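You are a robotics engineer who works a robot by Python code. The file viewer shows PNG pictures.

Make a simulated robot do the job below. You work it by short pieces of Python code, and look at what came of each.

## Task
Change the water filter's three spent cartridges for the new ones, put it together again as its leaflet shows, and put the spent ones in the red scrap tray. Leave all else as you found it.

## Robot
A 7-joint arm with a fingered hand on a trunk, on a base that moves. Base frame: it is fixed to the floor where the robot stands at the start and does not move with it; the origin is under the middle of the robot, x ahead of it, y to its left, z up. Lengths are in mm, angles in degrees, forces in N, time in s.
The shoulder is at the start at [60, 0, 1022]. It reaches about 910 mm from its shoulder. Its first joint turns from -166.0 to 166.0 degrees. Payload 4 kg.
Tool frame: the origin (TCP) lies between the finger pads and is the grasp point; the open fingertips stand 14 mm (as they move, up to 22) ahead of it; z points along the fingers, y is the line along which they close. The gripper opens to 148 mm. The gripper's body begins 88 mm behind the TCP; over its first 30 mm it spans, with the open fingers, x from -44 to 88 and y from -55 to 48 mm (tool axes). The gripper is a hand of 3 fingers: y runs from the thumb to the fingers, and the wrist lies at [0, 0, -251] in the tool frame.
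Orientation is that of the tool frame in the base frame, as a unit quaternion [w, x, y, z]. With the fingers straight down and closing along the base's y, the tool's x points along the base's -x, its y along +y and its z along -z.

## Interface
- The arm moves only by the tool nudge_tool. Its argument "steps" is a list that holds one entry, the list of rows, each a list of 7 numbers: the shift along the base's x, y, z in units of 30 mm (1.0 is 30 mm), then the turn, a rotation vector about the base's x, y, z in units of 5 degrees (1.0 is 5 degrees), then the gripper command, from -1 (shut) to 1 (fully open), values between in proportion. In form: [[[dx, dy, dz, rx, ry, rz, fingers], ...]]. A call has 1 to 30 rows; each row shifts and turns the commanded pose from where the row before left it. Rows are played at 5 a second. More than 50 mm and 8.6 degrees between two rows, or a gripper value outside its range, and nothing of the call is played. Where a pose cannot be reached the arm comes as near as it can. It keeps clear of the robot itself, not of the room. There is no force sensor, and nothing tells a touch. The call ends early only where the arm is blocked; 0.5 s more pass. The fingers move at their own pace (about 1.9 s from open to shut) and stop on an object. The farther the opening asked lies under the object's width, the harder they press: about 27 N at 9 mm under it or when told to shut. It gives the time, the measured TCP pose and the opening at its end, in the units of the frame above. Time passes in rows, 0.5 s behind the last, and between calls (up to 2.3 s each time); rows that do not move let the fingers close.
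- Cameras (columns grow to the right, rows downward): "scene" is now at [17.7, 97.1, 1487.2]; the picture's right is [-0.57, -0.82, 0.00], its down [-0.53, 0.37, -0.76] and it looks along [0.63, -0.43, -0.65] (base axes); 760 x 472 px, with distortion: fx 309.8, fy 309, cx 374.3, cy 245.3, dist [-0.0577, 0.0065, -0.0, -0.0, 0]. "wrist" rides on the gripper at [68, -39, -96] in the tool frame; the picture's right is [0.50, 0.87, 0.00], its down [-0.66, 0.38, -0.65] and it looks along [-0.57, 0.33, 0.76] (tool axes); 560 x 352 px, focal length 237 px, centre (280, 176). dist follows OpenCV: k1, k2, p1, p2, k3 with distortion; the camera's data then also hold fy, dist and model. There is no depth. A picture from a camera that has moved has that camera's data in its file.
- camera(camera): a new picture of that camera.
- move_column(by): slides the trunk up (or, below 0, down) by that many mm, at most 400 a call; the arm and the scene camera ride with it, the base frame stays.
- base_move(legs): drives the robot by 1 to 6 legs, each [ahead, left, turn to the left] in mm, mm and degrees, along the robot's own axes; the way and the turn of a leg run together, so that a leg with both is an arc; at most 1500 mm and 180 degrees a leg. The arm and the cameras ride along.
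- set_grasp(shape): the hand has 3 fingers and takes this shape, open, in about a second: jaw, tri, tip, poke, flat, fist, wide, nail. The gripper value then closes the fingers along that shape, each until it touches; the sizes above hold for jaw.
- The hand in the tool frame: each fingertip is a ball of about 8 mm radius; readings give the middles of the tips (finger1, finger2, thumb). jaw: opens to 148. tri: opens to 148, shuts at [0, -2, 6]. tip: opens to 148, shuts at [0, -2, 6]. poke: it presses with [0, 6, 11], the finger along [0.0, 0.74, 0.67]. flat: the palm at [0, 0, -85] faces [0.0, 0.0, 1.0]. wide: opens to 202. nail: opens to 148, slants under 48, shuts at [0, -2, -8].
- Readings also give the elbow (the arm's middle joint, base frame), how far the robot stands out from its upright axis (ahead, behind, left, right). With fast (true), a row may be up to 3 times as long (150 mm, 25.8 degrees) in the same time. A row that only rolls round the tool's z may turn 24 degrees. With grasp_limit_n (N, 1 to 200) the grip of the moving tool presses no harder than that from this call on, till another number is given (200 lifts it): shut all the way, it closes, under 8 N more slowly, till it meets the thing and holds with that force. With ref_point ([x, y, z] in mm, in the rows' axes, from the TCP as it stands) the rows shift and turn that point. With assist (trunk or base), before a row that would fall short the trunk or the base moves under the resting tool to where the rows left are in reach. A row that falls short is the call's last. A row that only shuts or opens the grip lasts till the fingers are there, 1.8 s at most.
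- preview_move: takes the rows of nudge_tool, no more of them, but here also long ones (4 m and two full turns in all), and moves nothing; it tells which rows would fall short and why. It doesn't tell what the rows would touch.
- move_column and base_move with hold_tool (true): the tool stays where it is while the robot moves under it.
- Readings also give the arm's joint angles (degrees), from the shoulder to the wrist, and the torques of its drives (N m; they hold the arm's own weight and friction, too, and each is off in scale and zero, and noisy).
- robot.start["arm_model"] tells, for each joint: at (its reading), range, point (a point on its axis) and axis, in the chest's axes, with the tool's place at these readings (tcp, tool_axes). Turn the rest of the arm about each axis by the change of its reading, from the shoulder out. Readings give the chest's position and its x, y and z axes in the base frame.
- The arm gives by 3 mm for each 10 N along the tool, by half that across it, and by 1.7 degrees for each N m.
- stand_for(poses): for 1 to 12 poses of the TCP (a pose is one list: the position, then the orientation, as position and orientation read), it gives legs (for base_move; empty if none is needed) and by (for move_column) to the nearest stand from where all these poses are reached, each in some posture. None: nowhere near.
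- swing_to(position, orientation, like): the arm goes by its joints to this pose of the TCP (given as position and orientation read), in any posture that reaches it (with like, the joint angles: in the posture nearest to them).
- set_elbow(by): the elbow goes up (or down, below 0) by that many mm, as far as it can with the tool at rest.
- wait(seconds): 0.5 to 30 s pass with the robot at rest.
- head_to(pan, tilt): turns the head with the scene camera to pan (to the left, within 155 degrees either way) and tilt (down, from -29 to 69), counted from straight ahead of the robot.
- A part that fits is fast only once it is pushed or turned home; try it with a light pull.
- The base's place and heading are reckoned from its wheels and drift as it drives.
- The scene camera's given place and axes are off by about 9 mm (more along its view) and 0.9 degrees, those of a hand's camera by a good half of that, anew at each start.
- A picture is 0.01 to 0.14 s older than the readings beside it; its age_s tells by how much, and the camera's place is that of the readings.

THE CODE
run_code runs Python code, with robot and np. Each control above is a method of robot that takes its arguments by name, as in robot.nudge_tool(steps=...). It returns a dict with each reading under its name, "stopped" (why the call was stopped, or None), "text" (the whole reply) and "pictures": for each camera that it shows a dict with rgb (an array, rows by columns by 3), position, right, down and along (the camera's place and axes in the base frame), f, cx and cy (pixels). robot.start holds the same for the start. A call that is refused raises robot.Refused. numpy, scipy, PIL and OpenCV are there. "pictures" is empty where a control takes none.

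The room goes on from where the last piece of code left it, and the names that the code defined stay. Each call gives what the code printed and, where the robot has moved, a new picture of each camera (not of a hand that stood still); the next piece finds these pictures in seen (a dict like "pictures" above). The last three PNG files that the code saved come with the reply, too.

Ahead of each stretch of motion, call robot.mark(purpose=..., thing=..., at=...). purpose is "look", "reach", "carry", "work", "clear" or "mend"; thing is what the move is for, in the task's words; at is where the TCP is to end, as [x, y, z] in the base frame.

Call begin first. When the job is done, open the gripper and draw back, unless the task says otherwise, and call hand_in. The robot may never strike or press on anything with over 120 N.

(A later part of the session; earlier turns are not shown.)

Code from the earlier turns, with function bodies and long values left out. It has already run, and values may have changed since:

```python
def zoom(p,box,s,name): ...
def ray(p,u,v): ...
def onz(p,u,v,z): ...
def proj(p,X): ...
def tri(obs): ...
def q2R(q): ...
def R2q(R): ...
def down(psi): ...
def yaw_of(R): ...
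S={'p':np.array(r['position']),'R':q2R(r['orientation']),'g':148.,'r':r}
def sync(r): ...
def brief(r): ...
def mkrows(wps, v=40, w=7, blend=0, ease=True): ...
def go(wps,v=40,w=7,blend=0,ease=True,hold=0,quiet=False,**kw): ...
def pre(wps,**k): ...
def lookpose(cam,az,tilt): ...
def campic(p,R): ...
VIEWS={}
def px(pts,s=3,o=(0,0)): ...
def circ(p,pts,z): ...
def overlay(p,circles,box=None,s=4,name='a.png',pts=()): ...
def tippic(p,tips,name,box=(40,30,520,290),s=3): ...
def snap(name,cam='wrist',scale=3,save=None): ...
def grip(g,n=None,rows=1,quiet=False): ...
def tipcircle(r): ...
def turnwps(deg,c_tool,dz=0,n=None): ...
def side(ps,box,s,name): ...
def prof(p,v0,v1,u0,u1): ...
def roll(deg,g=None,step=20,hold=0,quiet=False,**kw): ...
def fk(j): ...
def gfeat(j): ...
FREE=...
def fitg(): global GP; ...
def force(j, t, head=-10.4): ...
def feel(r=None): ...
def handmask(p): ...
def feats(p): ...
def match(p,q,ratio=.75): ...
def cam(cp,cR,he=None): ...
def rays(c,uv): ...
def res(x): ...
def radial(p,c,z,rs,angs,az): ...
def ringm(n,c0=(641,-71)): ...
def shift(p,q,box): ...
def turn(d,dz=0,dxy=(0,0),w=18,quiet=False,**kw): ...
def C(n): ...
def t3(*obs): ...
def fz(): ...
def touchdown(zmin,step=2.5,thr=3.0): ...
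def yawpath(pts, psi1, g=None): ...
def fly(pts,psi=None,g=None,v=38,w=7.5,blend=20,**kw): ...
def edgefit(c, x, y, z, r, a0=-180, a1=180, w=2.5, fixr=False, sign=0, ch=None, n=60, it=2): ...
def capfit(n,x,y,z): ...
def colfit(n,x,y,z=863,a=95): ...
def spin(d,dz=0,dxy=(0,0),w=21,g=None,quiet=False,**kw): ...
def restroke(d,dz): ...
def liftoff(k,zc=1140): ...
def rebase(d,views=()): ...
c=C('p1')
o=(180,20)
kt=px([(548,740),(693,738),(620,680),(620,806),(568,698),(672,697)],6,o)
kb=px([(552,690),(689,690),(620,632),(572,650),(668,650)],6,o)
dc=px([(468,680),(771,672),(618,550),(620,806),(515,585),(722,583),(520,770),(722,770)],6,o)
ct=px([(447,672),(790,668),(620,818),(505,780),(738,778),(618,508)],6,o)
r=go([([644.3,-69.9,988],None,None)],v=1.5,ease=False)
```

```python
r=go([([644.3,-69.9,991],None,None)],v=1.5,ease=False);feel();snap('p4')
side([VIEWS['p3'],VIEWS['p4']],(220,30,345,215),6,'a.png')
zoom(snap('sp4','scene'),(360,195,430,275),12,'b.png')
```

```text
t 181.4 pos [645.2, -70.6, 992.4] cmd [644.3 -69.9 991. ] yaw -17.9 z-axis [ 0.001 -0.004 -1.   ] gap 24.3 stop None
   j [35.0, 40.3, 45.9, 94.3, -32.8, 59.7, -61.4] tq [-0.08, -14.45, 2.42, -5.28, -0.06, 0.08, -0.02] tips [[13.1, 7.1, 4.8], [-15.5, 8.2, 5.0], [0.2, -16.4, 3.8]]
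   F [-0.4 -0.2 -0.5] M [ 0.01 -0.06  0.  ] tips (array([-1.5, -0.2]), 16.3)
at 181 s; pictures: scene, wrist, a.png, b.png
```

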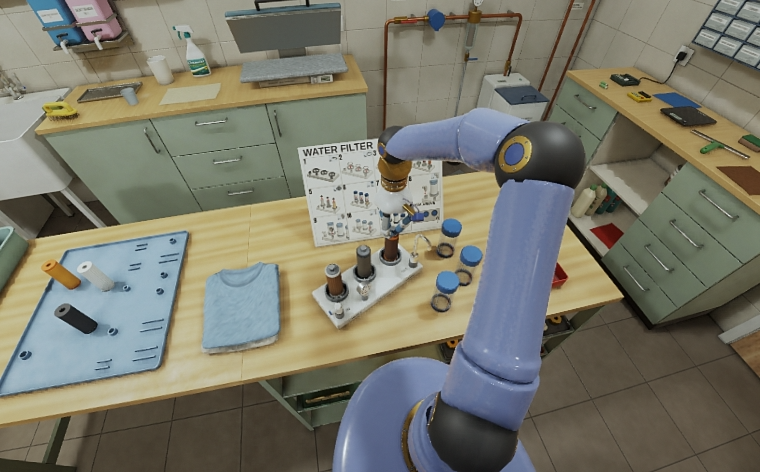

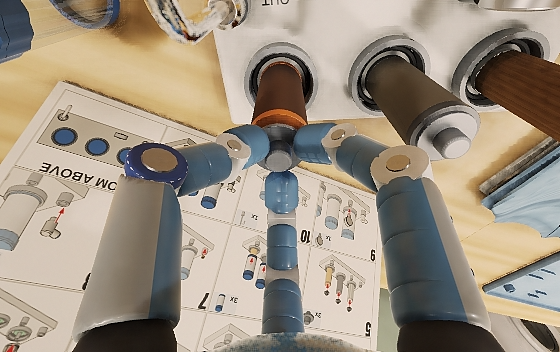

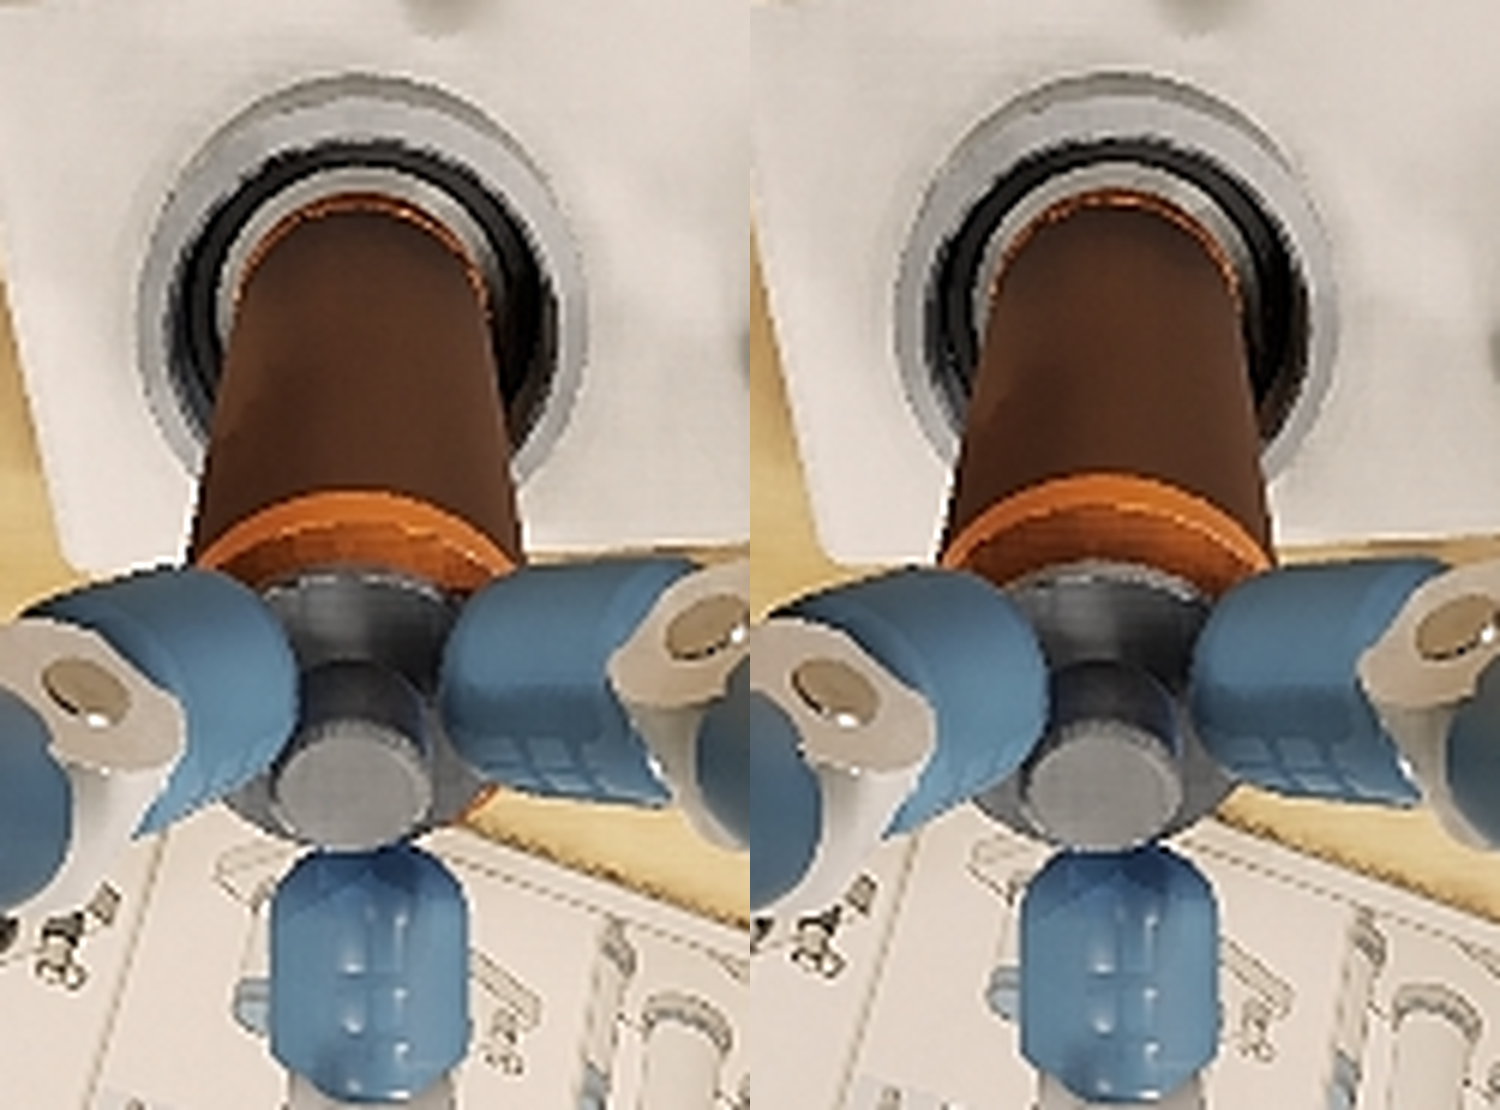

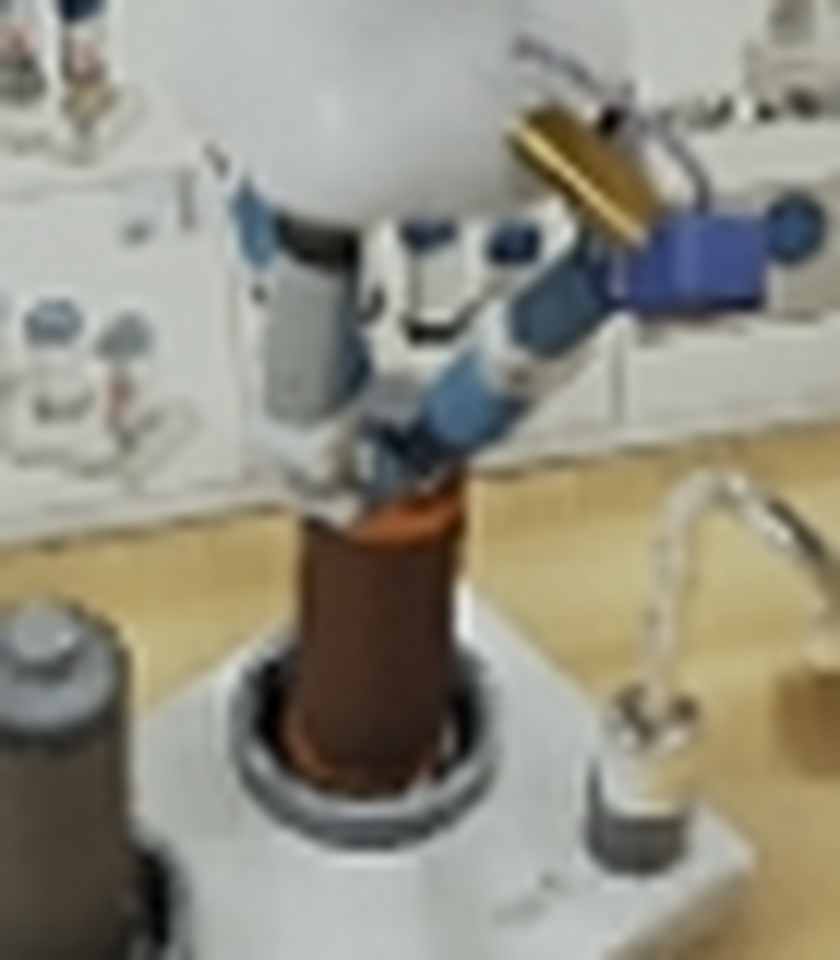

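```python
robot.mark(purpose="reach",thing="the right spent cartridge",at=[644.3,-69.9,952])
r=go([([644.3,-69.9,987.3],None,None)],v=2,ease=False,quiet=True)
r=grip(56,quiet=True);snap('p5')
r=go([([644.3,-69.9,952],None,None)],v=14);feel();snap('c1')
r=grip(0,15);feel();snap('c2')
robot.mark(purpose="carry",thing="the right spent cartridge",at=[644.3,-69.9,956])
r=go([([644.3,-69.9,955.5],None,None)],v=1.8,ease=False);feel();snap('c3')
side([VIEWS['c1'],VIEWS['c2'],VIEWS['c3']],(215,40,350,260),4,'a.png')
```

```text
t 184.4 pos [644.8, -70.5, 952.0] cmd [644.3 -69.9 952. ] yaw -17.9 z-axis [-0.001 -0.004 -1.   ] gap 54.7 stop None
   j [33.1, 43.7, 43.1, 95.8, -35.4, 55.0, -59.4] tq [-0.26, -15.38, 2.45, -4.69, -0.1, -0.02, 0.02] tips [[31.0, 18.5, 6.0], [-30.7, 18.2, 5.7], [0.6, -35.7, 6.2]]
   F [-0.9  0.3 -0.8] M [-0.14 -0.25 -0.03] tips (array([0.2, 0.1]), 35.8)
t 185.7 pos [644.7, -70.5, 952.2] cmd [644.3 -69.9 952. ] yaw -17.9 z-axis [ 0.001 -0.004 -1.   ] gap 32.2 stop None
   j [33.1, 43.7, 43.1, 95.8, -35.4, 54.9, -59.4] tq [-0.8, -14.77, 2.42, -4.95, -0.14, -0.07, 0.04] tips [[20.7, 12.0, 5.7], [-21.5, 11.8, 5.9], [0.4, -25.0, 5.8]]
   F [ 0.5  0.6 -1.9] M [-0.26 -0.01 -0.05] tips (array([-0.3, -0.5]), 24.5)
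t 186.7 pos [644.1, -69.7, 953.9] cmd [644.3 -69.9 955.5] yaw -17.9 z-axis [-0.001 -0.004 -1.   ] gap 31.5 stop None
   j [33.3, 43.3, 43.2, 96.0, -35.2, 55.1, -59.5] tq [-0.22, -15.62, 2.8, -5.39, 0.09, 0.13, -0.05] tips [[20.6, 11.2, 5.7], [-20.6, 12.1, 6.1], [-0.2, -24.6, 5.8]]
   F [-0.7  0.1  1.3] M [ 0.12 -0.03  0.03] tips (array([-0.3, -0.6]), 24.0)
at 187 s; pictures: scene, wrist, a.png
```

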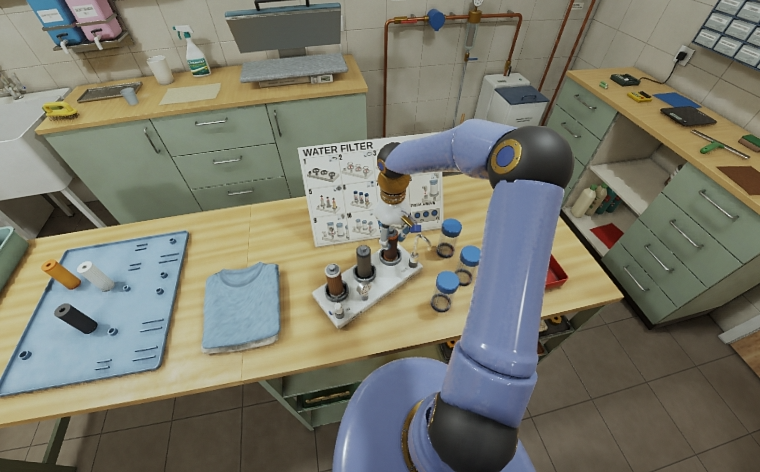

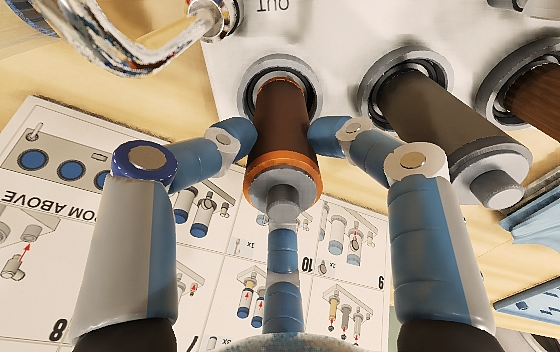

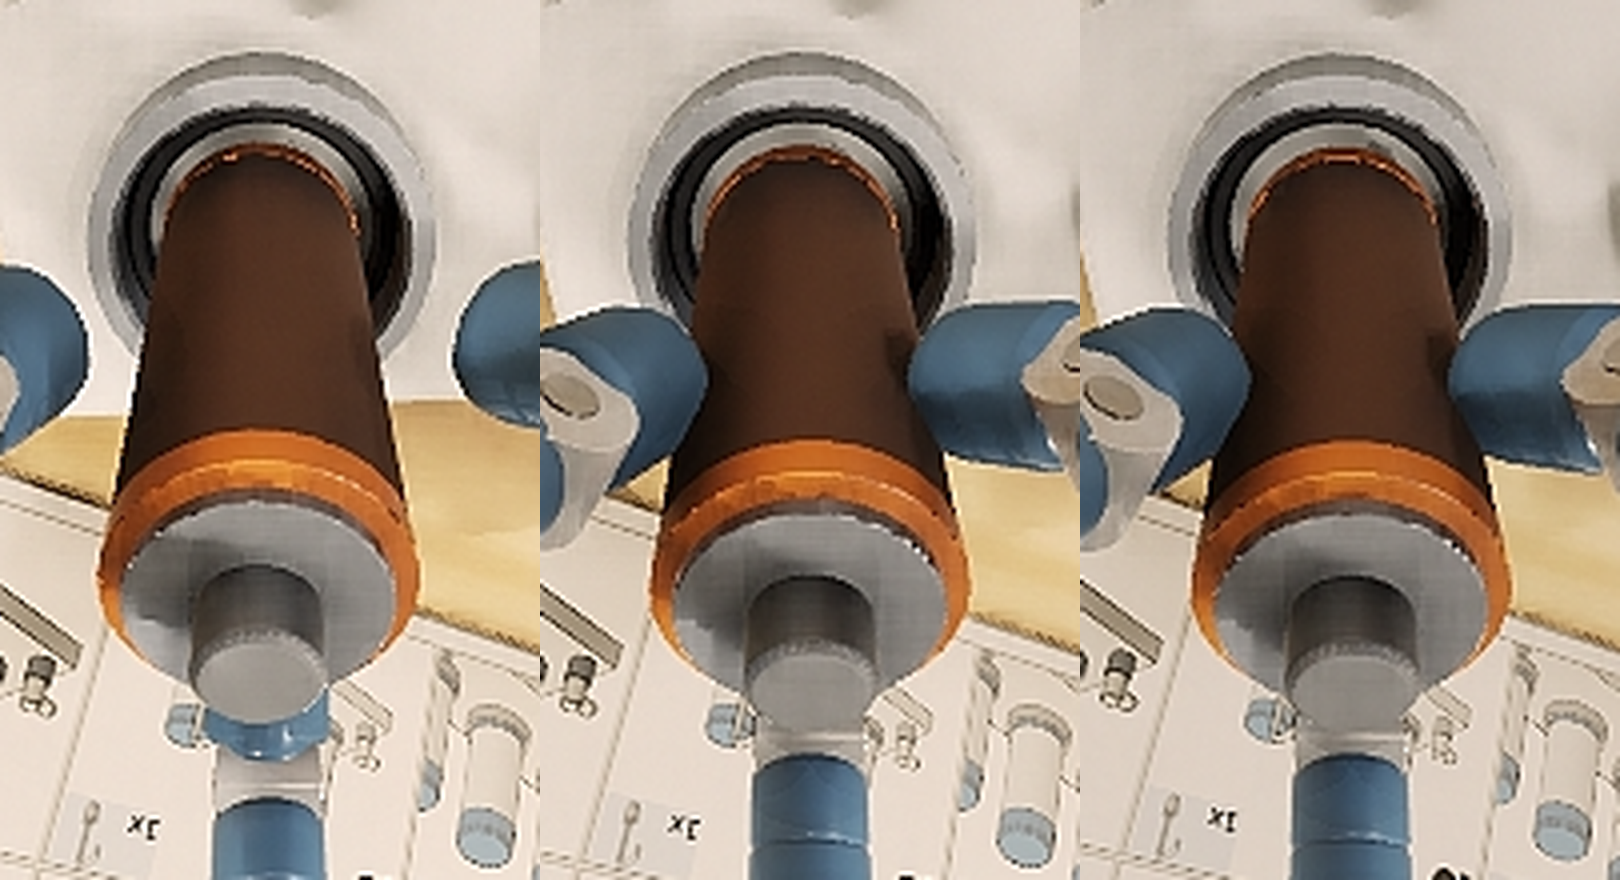

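```python
robot.mark(purpose="carry",thing="the right spent cartridge",at=[644.3,-69.9,1105])
r=go([([644.3,-69.9,1105],None,None)],v=22);feel();snap('c4',save='a.png')
sc=snap('sc4','scene');zoom(sc,(350,170,450,285),9,'b.png')
for n,d in dict(h2=(2.6,0,.9),h4=(4.2,0,1.5),m7=(3.5,1,-1.4),a10=(2.2,-.2,1),a11=(2.2,0,0)).items(): VIEWS[n]['cp']=VIEWS[n]['cp']+d
print('rim near-left',t3(('m7',137,280),('h4',0,428)),' rim far-left',t3(('h2',272,330),('h4',548,608),('m7',608,648)))
print('foot far-left',t3(('h2',308,300),('h4',577,548),('m7',630,575)))
SM=VIEWS['sm1'];tc=px([(793,213),(945,181),(1072,348),(903,392)],4,(300,190))
for z in (870,880): print([onz(SM,*uv,z).round() for uv in tc])
print('housing R cap in scene',onz(SM,*px([(608,142)],4,(300,190))[0],957))
```

```text
t 188.9 pos [643.5, -69.6, 1104.8] cmd [ 644.3  -69.9 1105. ] yaw -17.9 z-axis [ 0.001 -0.004 -1.   ] gap 32.2 stop None
   j [37.0, 33.2, 51.2, 84.2, -26.4, 75.1, -66.2] tq [-0.9, -13.68, 2.28, -6.52, -0.03, 0.16, -0.01] tips [[20.6, 11.2, 5.7], [-19.4, 12.4, 4.8], [-0.2, -24.6, 5.8]]
   F [0.5 0.1 1.2] M [-0.04  0.23 -0.01] tips (array([ 0.2, -0.9]), 23.7)
rim near-left (array([ 386.6, -373.5,  865.4]), np.float64(1.9))  rim far-left (array([ 552.6, -389.7,  873.7]), np.float64(1.5))
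foot far-left (array([ 552.5, -390.6,  836.2]), np.float64(1.0))
[array([ 576., -405.,  870.]), array([ 556., -540.,  870.]), array([ 392., -515.,  870.]), array([ 412., -376.,  870.])]
[array([ 570., -397.,  880.]), array([ 550., -530.,  880.]), array([ 389., -505.,  880.]), array([ 408., -368.,  880.])]
housing R cap in scene [ 630.2923645  -252.53036865  957.        ]
at 189 s; pictures: scene, wrist, a.png, b.png
```

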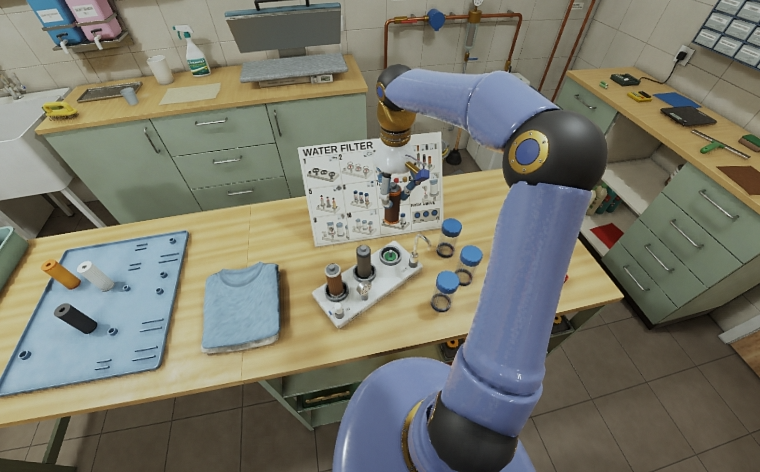

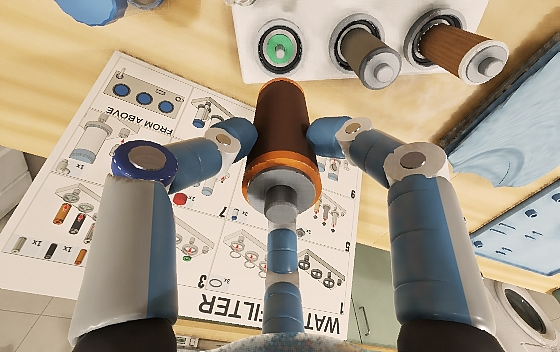

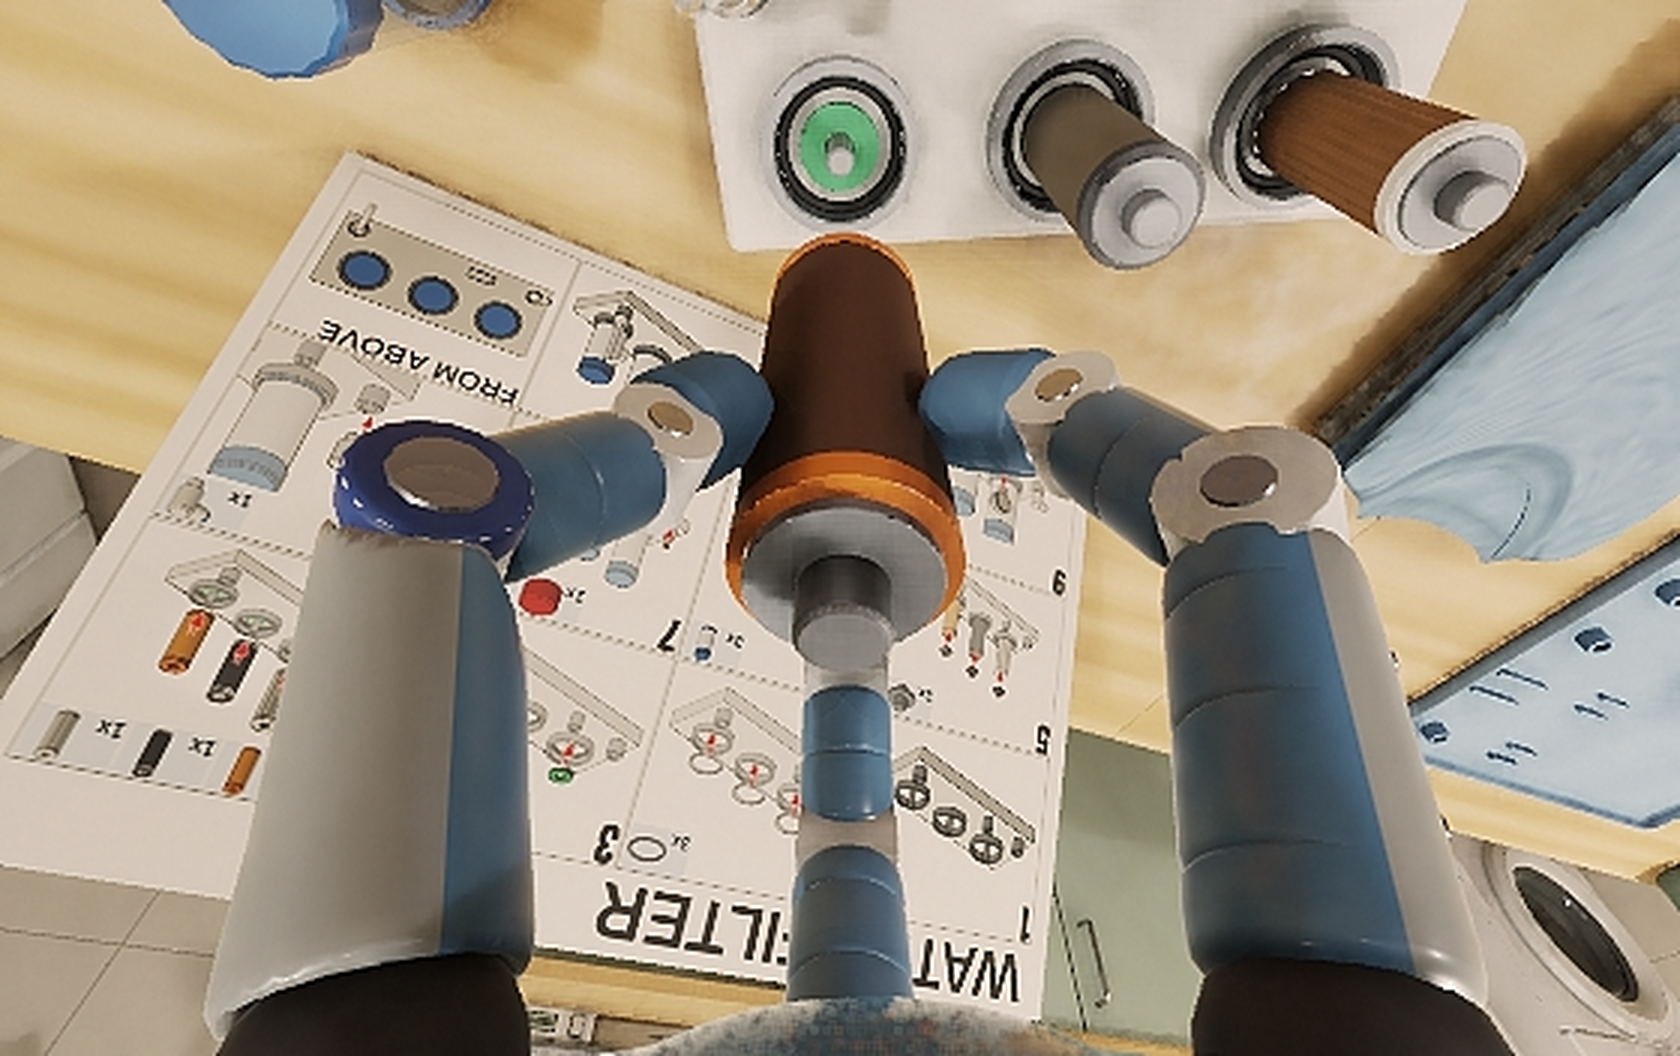

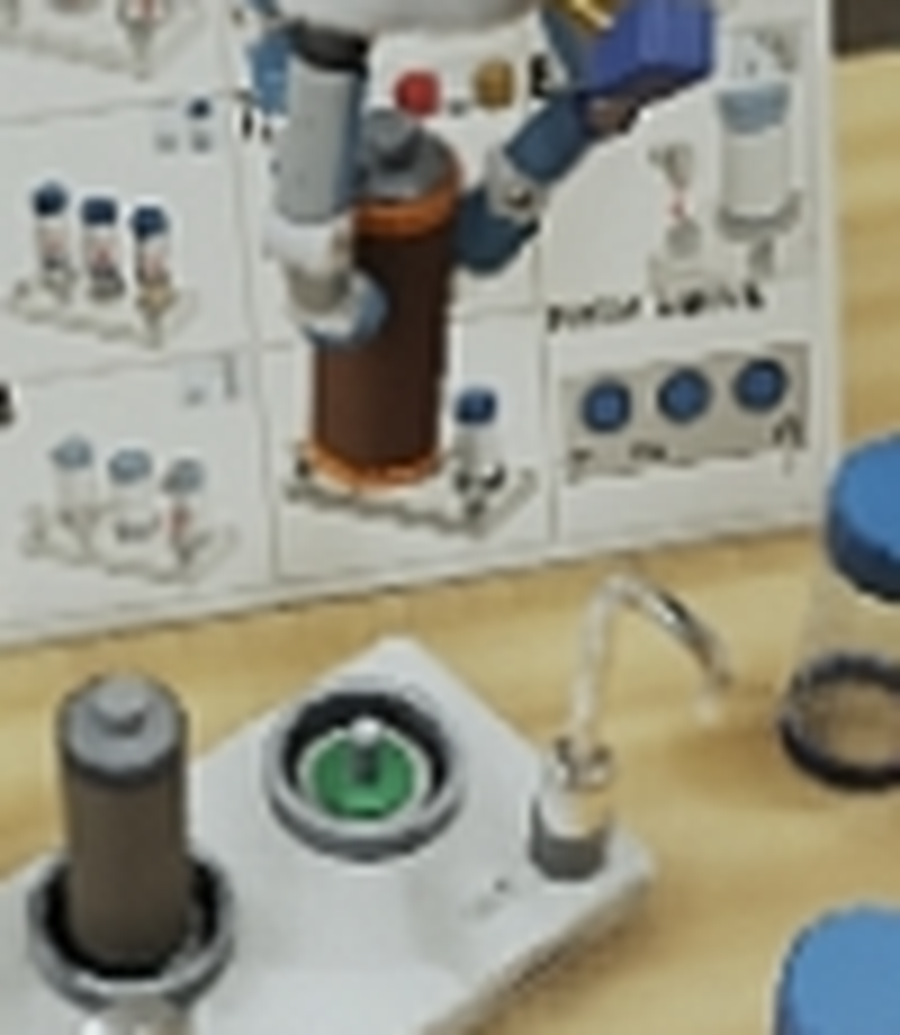

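```python
TP={'R':np.array([458,-481.]),'M':np.array([513,-418.]),'L':np.array([420,-406.])}
robot.mark(purpose="carry",thing="the right spent cartridge",at=[*TP['R'],922])
r=fly([[600,-200,1100],[500,-400,1050],[*TP['R'],990],[*TP['R'],972]],psi=-70);feel();snap('c5',save='a.png')
c=C('c5')
cs=[(553,-390,872),(535,-527,872),(371,-503,872),(388,-370,872)]
overlay(c,[(*TP[k],839,19) for k in TP],s=3,pts=cs,name='a.png')
```

```text
t 192.2 pos [458.3, -480.9, 970.7] cmd [ 458. -481.  972.] yaw -70.0 z-axis [ 0.    -0.003 -1.   ] gap 32.1 stop None
   j [64.2, 55.8, 28.9, 59.9, -25.3, 69.8, -68.3] tq [-0.52, -19.86, 1.65, -6.13, -0.17, -0.01, 0.04] tips [[20.9, 11.2, 6.1], [-19.4, 12.4, 4.8], [-0.2, -24.6, 5.8]]
   F [-0.1  0.2  1.2] M [-0.19  0.1  -0.06] tips (array([ 0.4, -0.8]), 23.8)
at 192 s; pictures: scene, wrist, a.png
```

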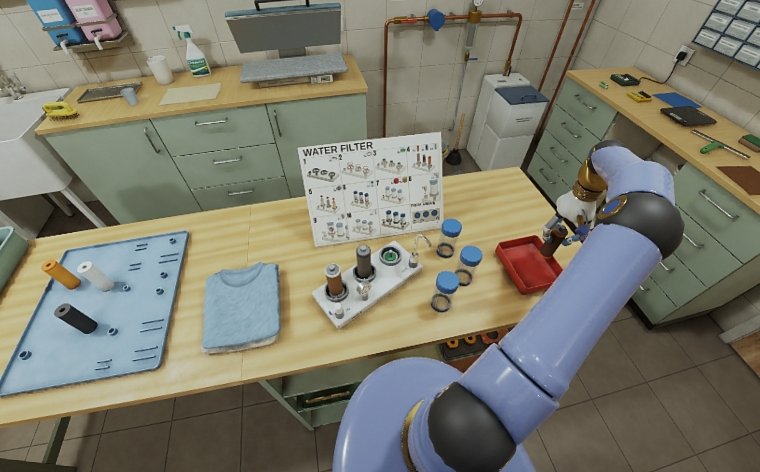

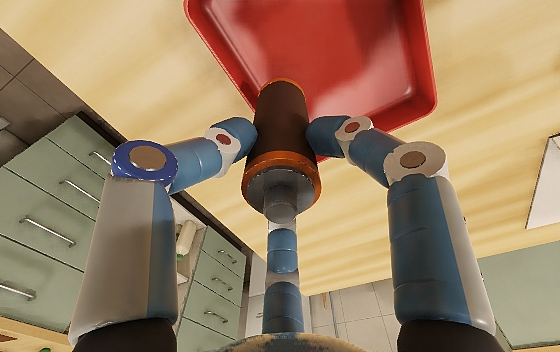

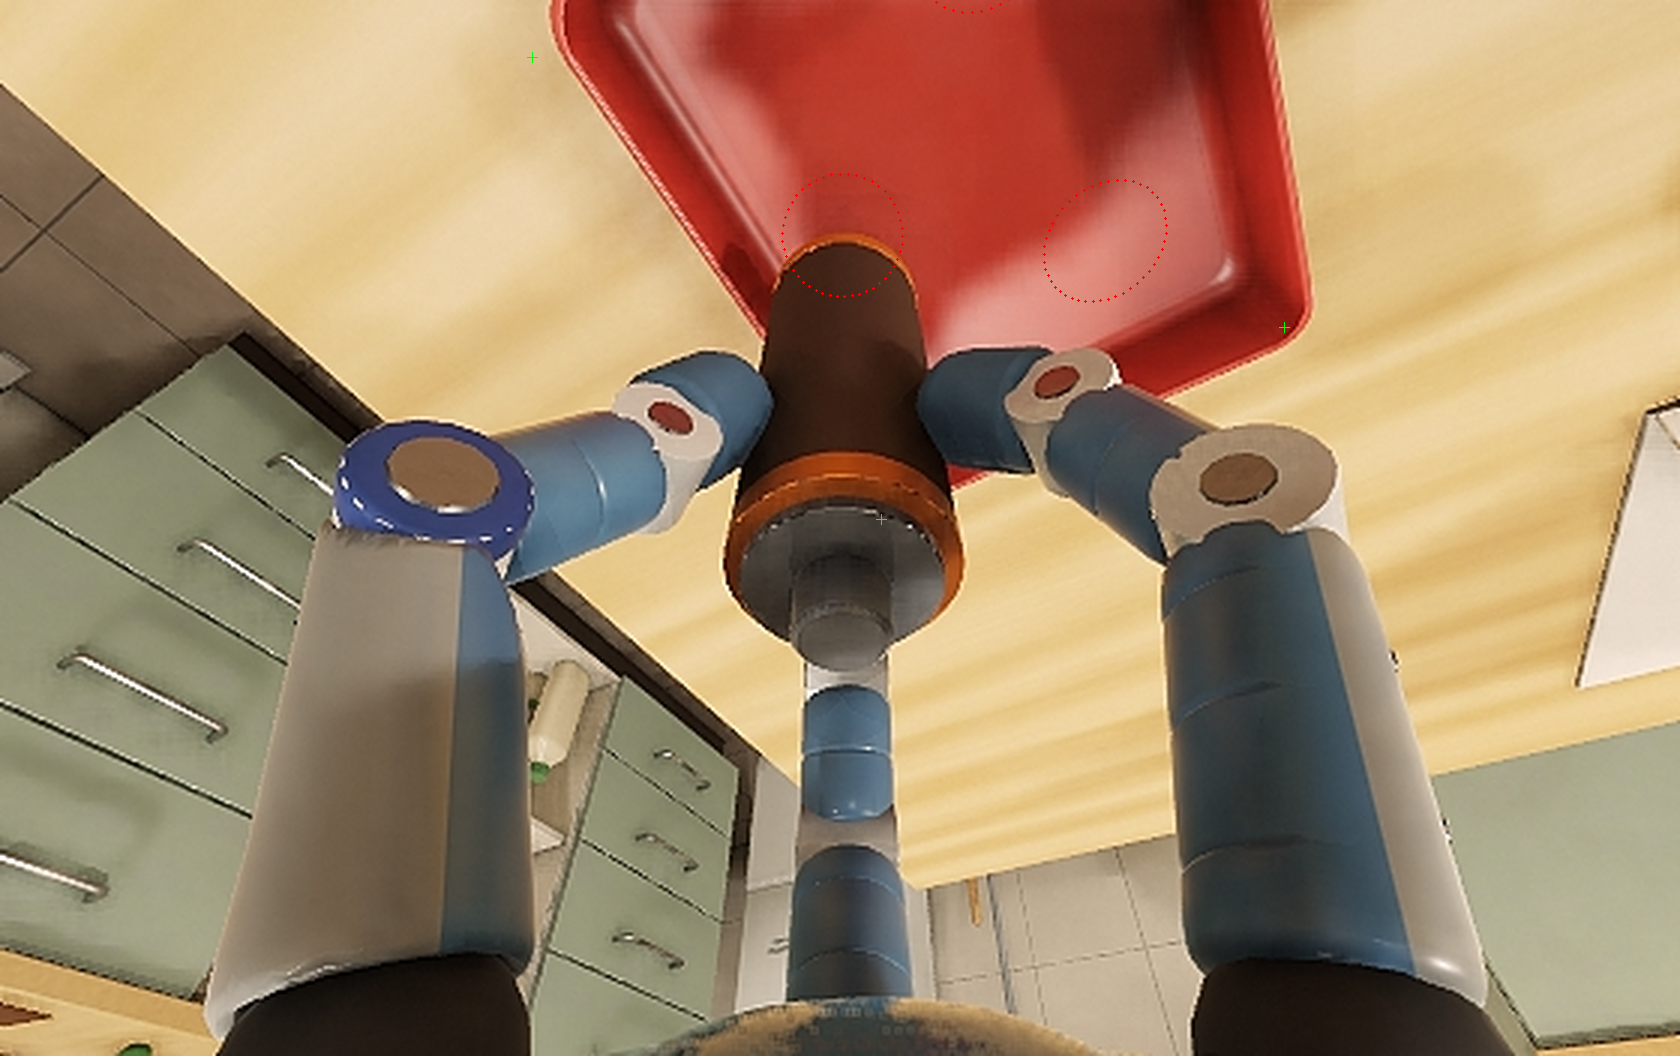

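```python
TP['R']=np.array([459,-476.]);TP['M']=np.array([517,-414.])
r=go([([*TP['R'],950],None,None),([*TP['R'],928],None,None)],v=14);feel()
print(touchdown(914,step=2,thr=2));snap('c6',save='a.png')
```

```text
t 193.7 pos [461.3, -474.7, 928.4] cmd [ 459. -476.  928.] yaw -70.0 z-axis [-0.002 -0.006 -1.   ] gap 32.0 stop None
   j [64.9, 58.2, 29.8, 63.7, -28.1, 64.6, -65.8] tq [-0.35, -20.0, 1.83, -5.79, -0.1, -0.01, 0.01] tips [[20.9, 11.2, 6.1], [-20.6, 11.3, 5.4], [-0.2, -24.6, 5.8]]
   F [-0.4  0.4  1.1] M [-0.18 -0.03 -0.03] tips (array([ 0.1, -0.7]), 23.9)
  z 926.0 [460.4, -476.4, 927.4] [ 0.7 -0.5  0.4]
  z 924.0 [459.9, -475.2, 924.3] [-0.4  0.2  1.7]
  z 922.0 [459.2, -476.5, 923.7] [-0.4 -0.3 -0.1]
  z 920.0 [459.2, -476.5, 923.3] [ 0.5 -0.5 -5. ]
True
at 196 s; pictures: scene, wrist, a.png
```

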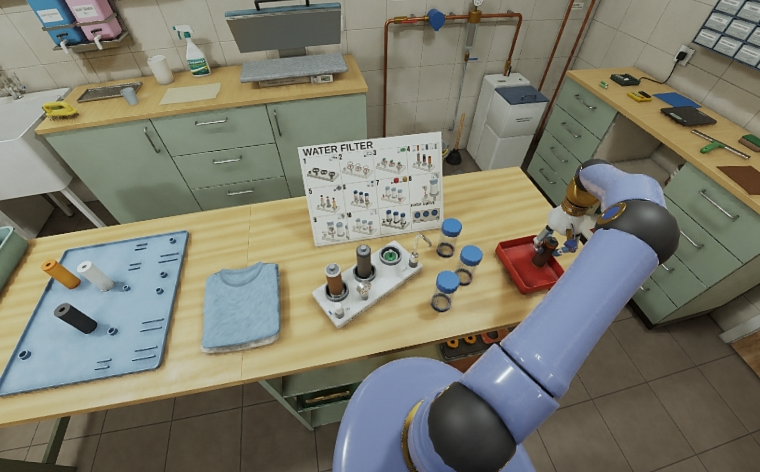

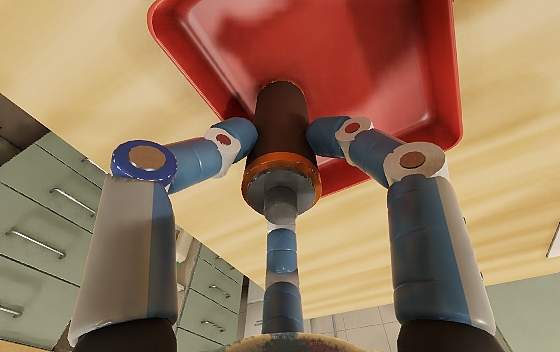

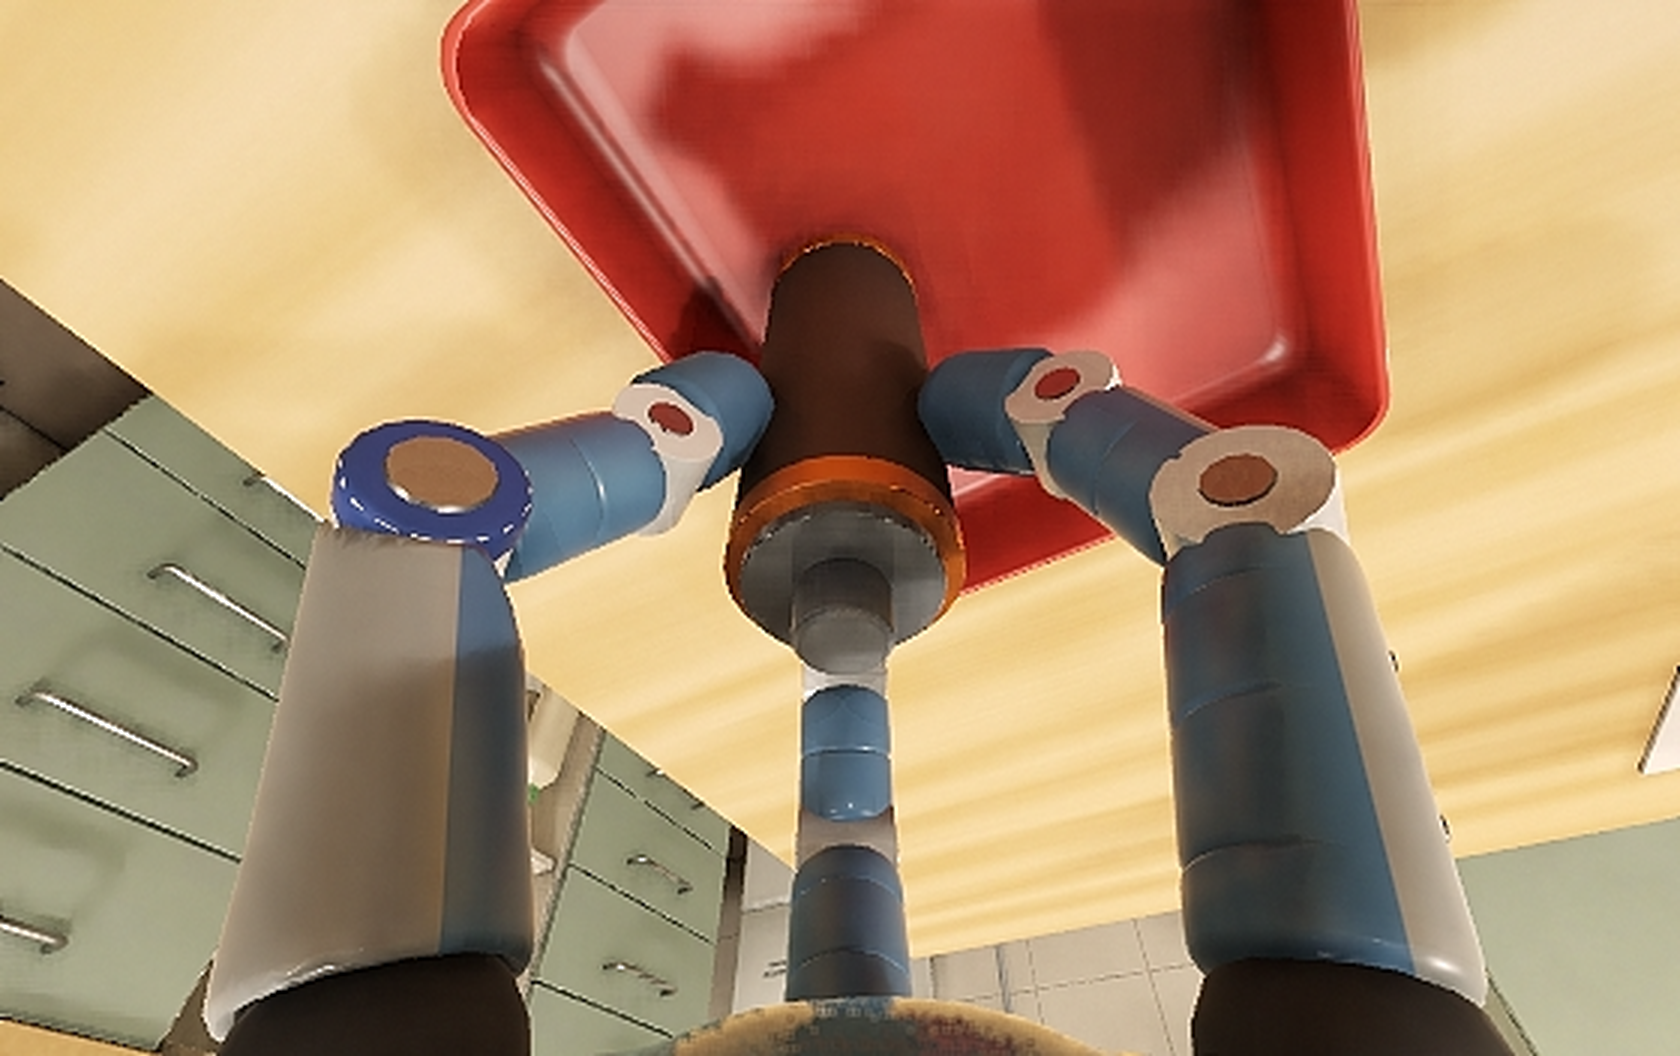

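```python
SOCK={'R':np.array([644.3,-69.9]),'M':np.array([618.9,21.9]),'L':np.array([593.3,113.5])}
robot.mark(purpose="clear",thing="the right spent cartridge",at=[*TP['R'],985])
r=grip(56,quiet=True);snap('c7')
robot.mark(purpose="reach",thing="the middle spent cartridge",at=[*SOCK['M'],952])
r=fly([[*TP['R'],990],[500,-380,1030],[605,-30,1045],[*SOCK['M'],1020],[*SOCK['M'],952]],psi=-18,v=38,blend=16);feel()
FREE.append((r['joint angles'],r['joint torques']))
snap('d1',save='a.png');print(colfit('d1',*SOCK['M'],868))
```

```text
t 201.7 pos [616.8, 22.2, 951.6] cmd [618.9  21.9 952. ] yaw -17.7 z-axis [-0.003  0.005 -1.   ] gap 55.2 stop None
   j [26.9, 39.0, 45.3, 105.5, -35.0, 50.8, -47.4] tq [-0.69, -13.08, 2.23, -4.93, -0.06, 0.18, -0.01] tips [[30.9, 17.9, 6.8], [-32.1, 17.6, 5.8], [-0.1, -35.8, 5.9]]
   F [ 0.3  0.4 -1.7] M [-0.16  0.17 -0.  ] tips (array([-0.5,  0.2]), 36.0)
(array([620.3 ,  21.06, 868.  ,  33.43]), 0.19)
at 202 s; pictures: scene, wrist, a.png
```

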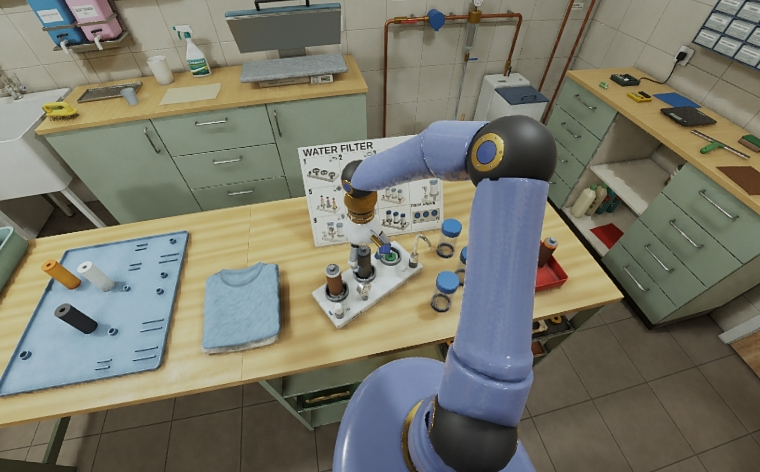

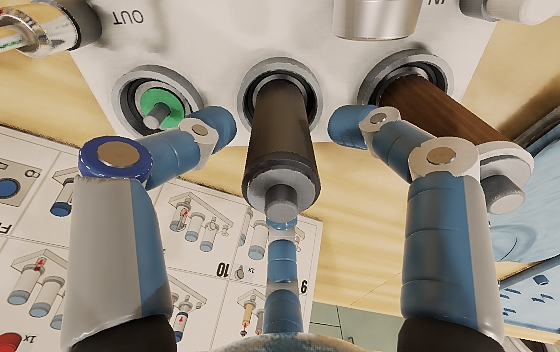

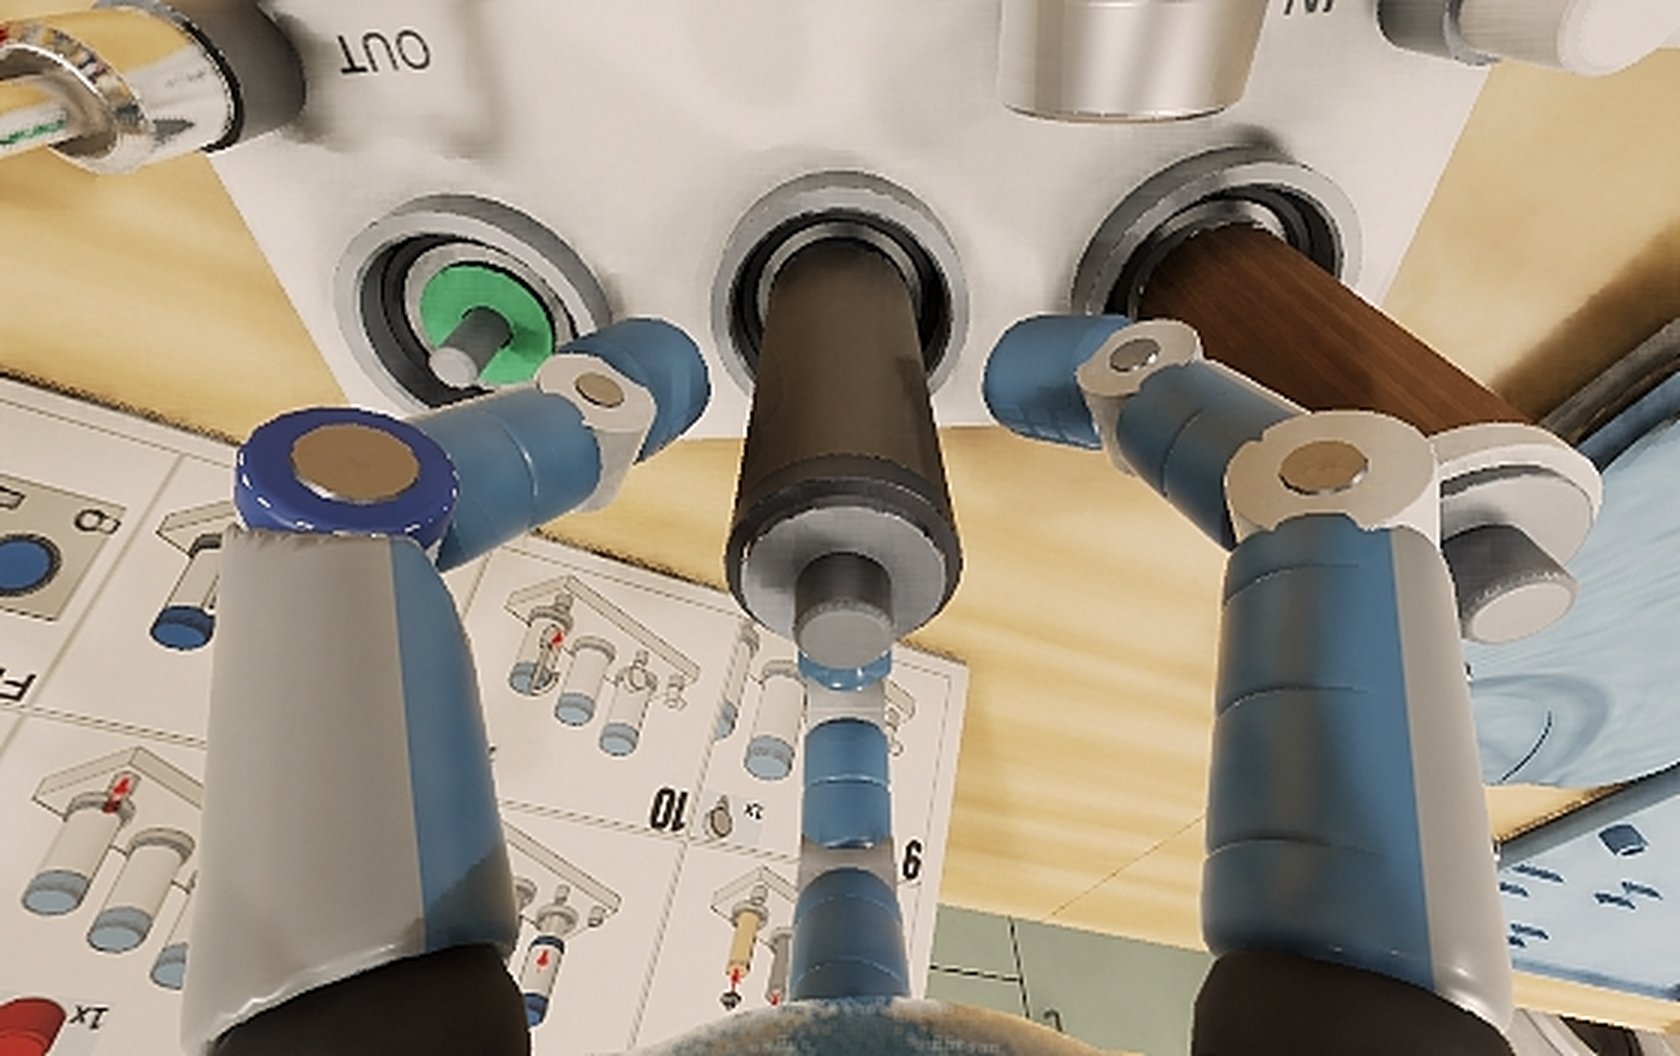

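```python
r=grip(0,15);feel();snap('d2')
robot.mark(purpose="carry",thing="the middle spent cartridge",at=[*TP['M'],922])
r=go([([*SOCK['M'],995],None,None)],v=12);f,m=feel();snap('d3')
assert f[2]<4 and r['finger_gap']>28
r=fly([[*SOCK['M'],1050],[606,-40,1110],[572,-180,1108],[528,-370,1065],[*TP['M'],1020],[*TP['M'],929]],psi=-70,blend=16);feel()
r=go([([*TP['M'],921.3],None,None)],v=3,ease=False);feel()
snap('d4',save='a.png')
```

```text
t 203.0 pos [617.0, 22.1, 951.6] cmd [618.9  21.9 952. ] yaw -17.7 z-axis [-0.003  0.005 -1.   ] gap 33.7 stop None
   j [26.9, 39.0, 45.3, 105.5, -35.0, 50.7, -47.4] tq [-0.59, -13.28, 2.33, -4.95, -0.1, 0.01, 0.01] tips [[20.2, 10.9, 5.0], [-21.2, 11.5, 4.7], [-0.5, -24.4, 5.2]]
   F [ 0.4  0.5 -1.8] M [-0.17  0.04 -0.02] tips (array([-0.7, -0.6]), 23.8)
t 204.5 pos [619.7, 22.3, 995.5] cmd [618.9  21.9 995. ] yaw -17.7 z-axis [-0.002  0.002 -1.   ] gap 33.6 stop None
   j [28.7, 35.1, 48.3, 103.4, -31.0, 55.9, -50.1] tq [-0.52, -12.63, 2.24, -5.74, -0.03, 0.17, -0.05] tips [[20.2, 10.9, 5.0], [-21.2, 11.5, 4.7], [-0.5, -24.4, 5.2]]
   F [ 0.8 -0.  -0.3] M [-0.01  0.28  0.03] tips (array([-0.7, -0.6]), 23.8)
t 208.7 pos [517.2, -412.1, 927.3] cmd [ 517. -414.  929.] yaw -69.7 z-axis [-0.006 -0.001 -1.   ] gap 33.7 stop None
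   j [57.9, 54.7, 29.0, 71.1, -27.2, 61.0, -56.9] tq [-0.57, -19.36, 1.81, -5.73, -0.17, 0.0, 0.03] tips [[20.2, 10.9, 5.0], [-21.2, 11.5, 4.7], [-0.5, -24.4, 5.2]]
   F [-0.3  0.4  1.1] M [-0.26  0.04 -0.05] tips (array([-0.7, -0.6]), 23.8)
t 209.4 pos [517.3, -411.9, 924.3] cmd [ 517.  -414.   921.3] yaw -69.7 z-axis [-0.005 -0.004 -1.   ] gap 34.2 stop None
   j [57.9, 55.2, 28.7, 71.0, -27.4, 60.4, -56.9] tq [-1.18, -15.12, 1.41, -4.49, -0.08, -0.26, 0.02] tips [[20.2, 10.9, 5.0], [-21.2, 11.5, 4.7], [-0.5, -24.4, 5.2]]
   F [ 1.6 -0.5 -6.3] M [-0.12  0.21 -0.04] tips (array([-0.7, -0.6]), 23.8)
at 209 s; pictures: scene, wrist, a.png
```

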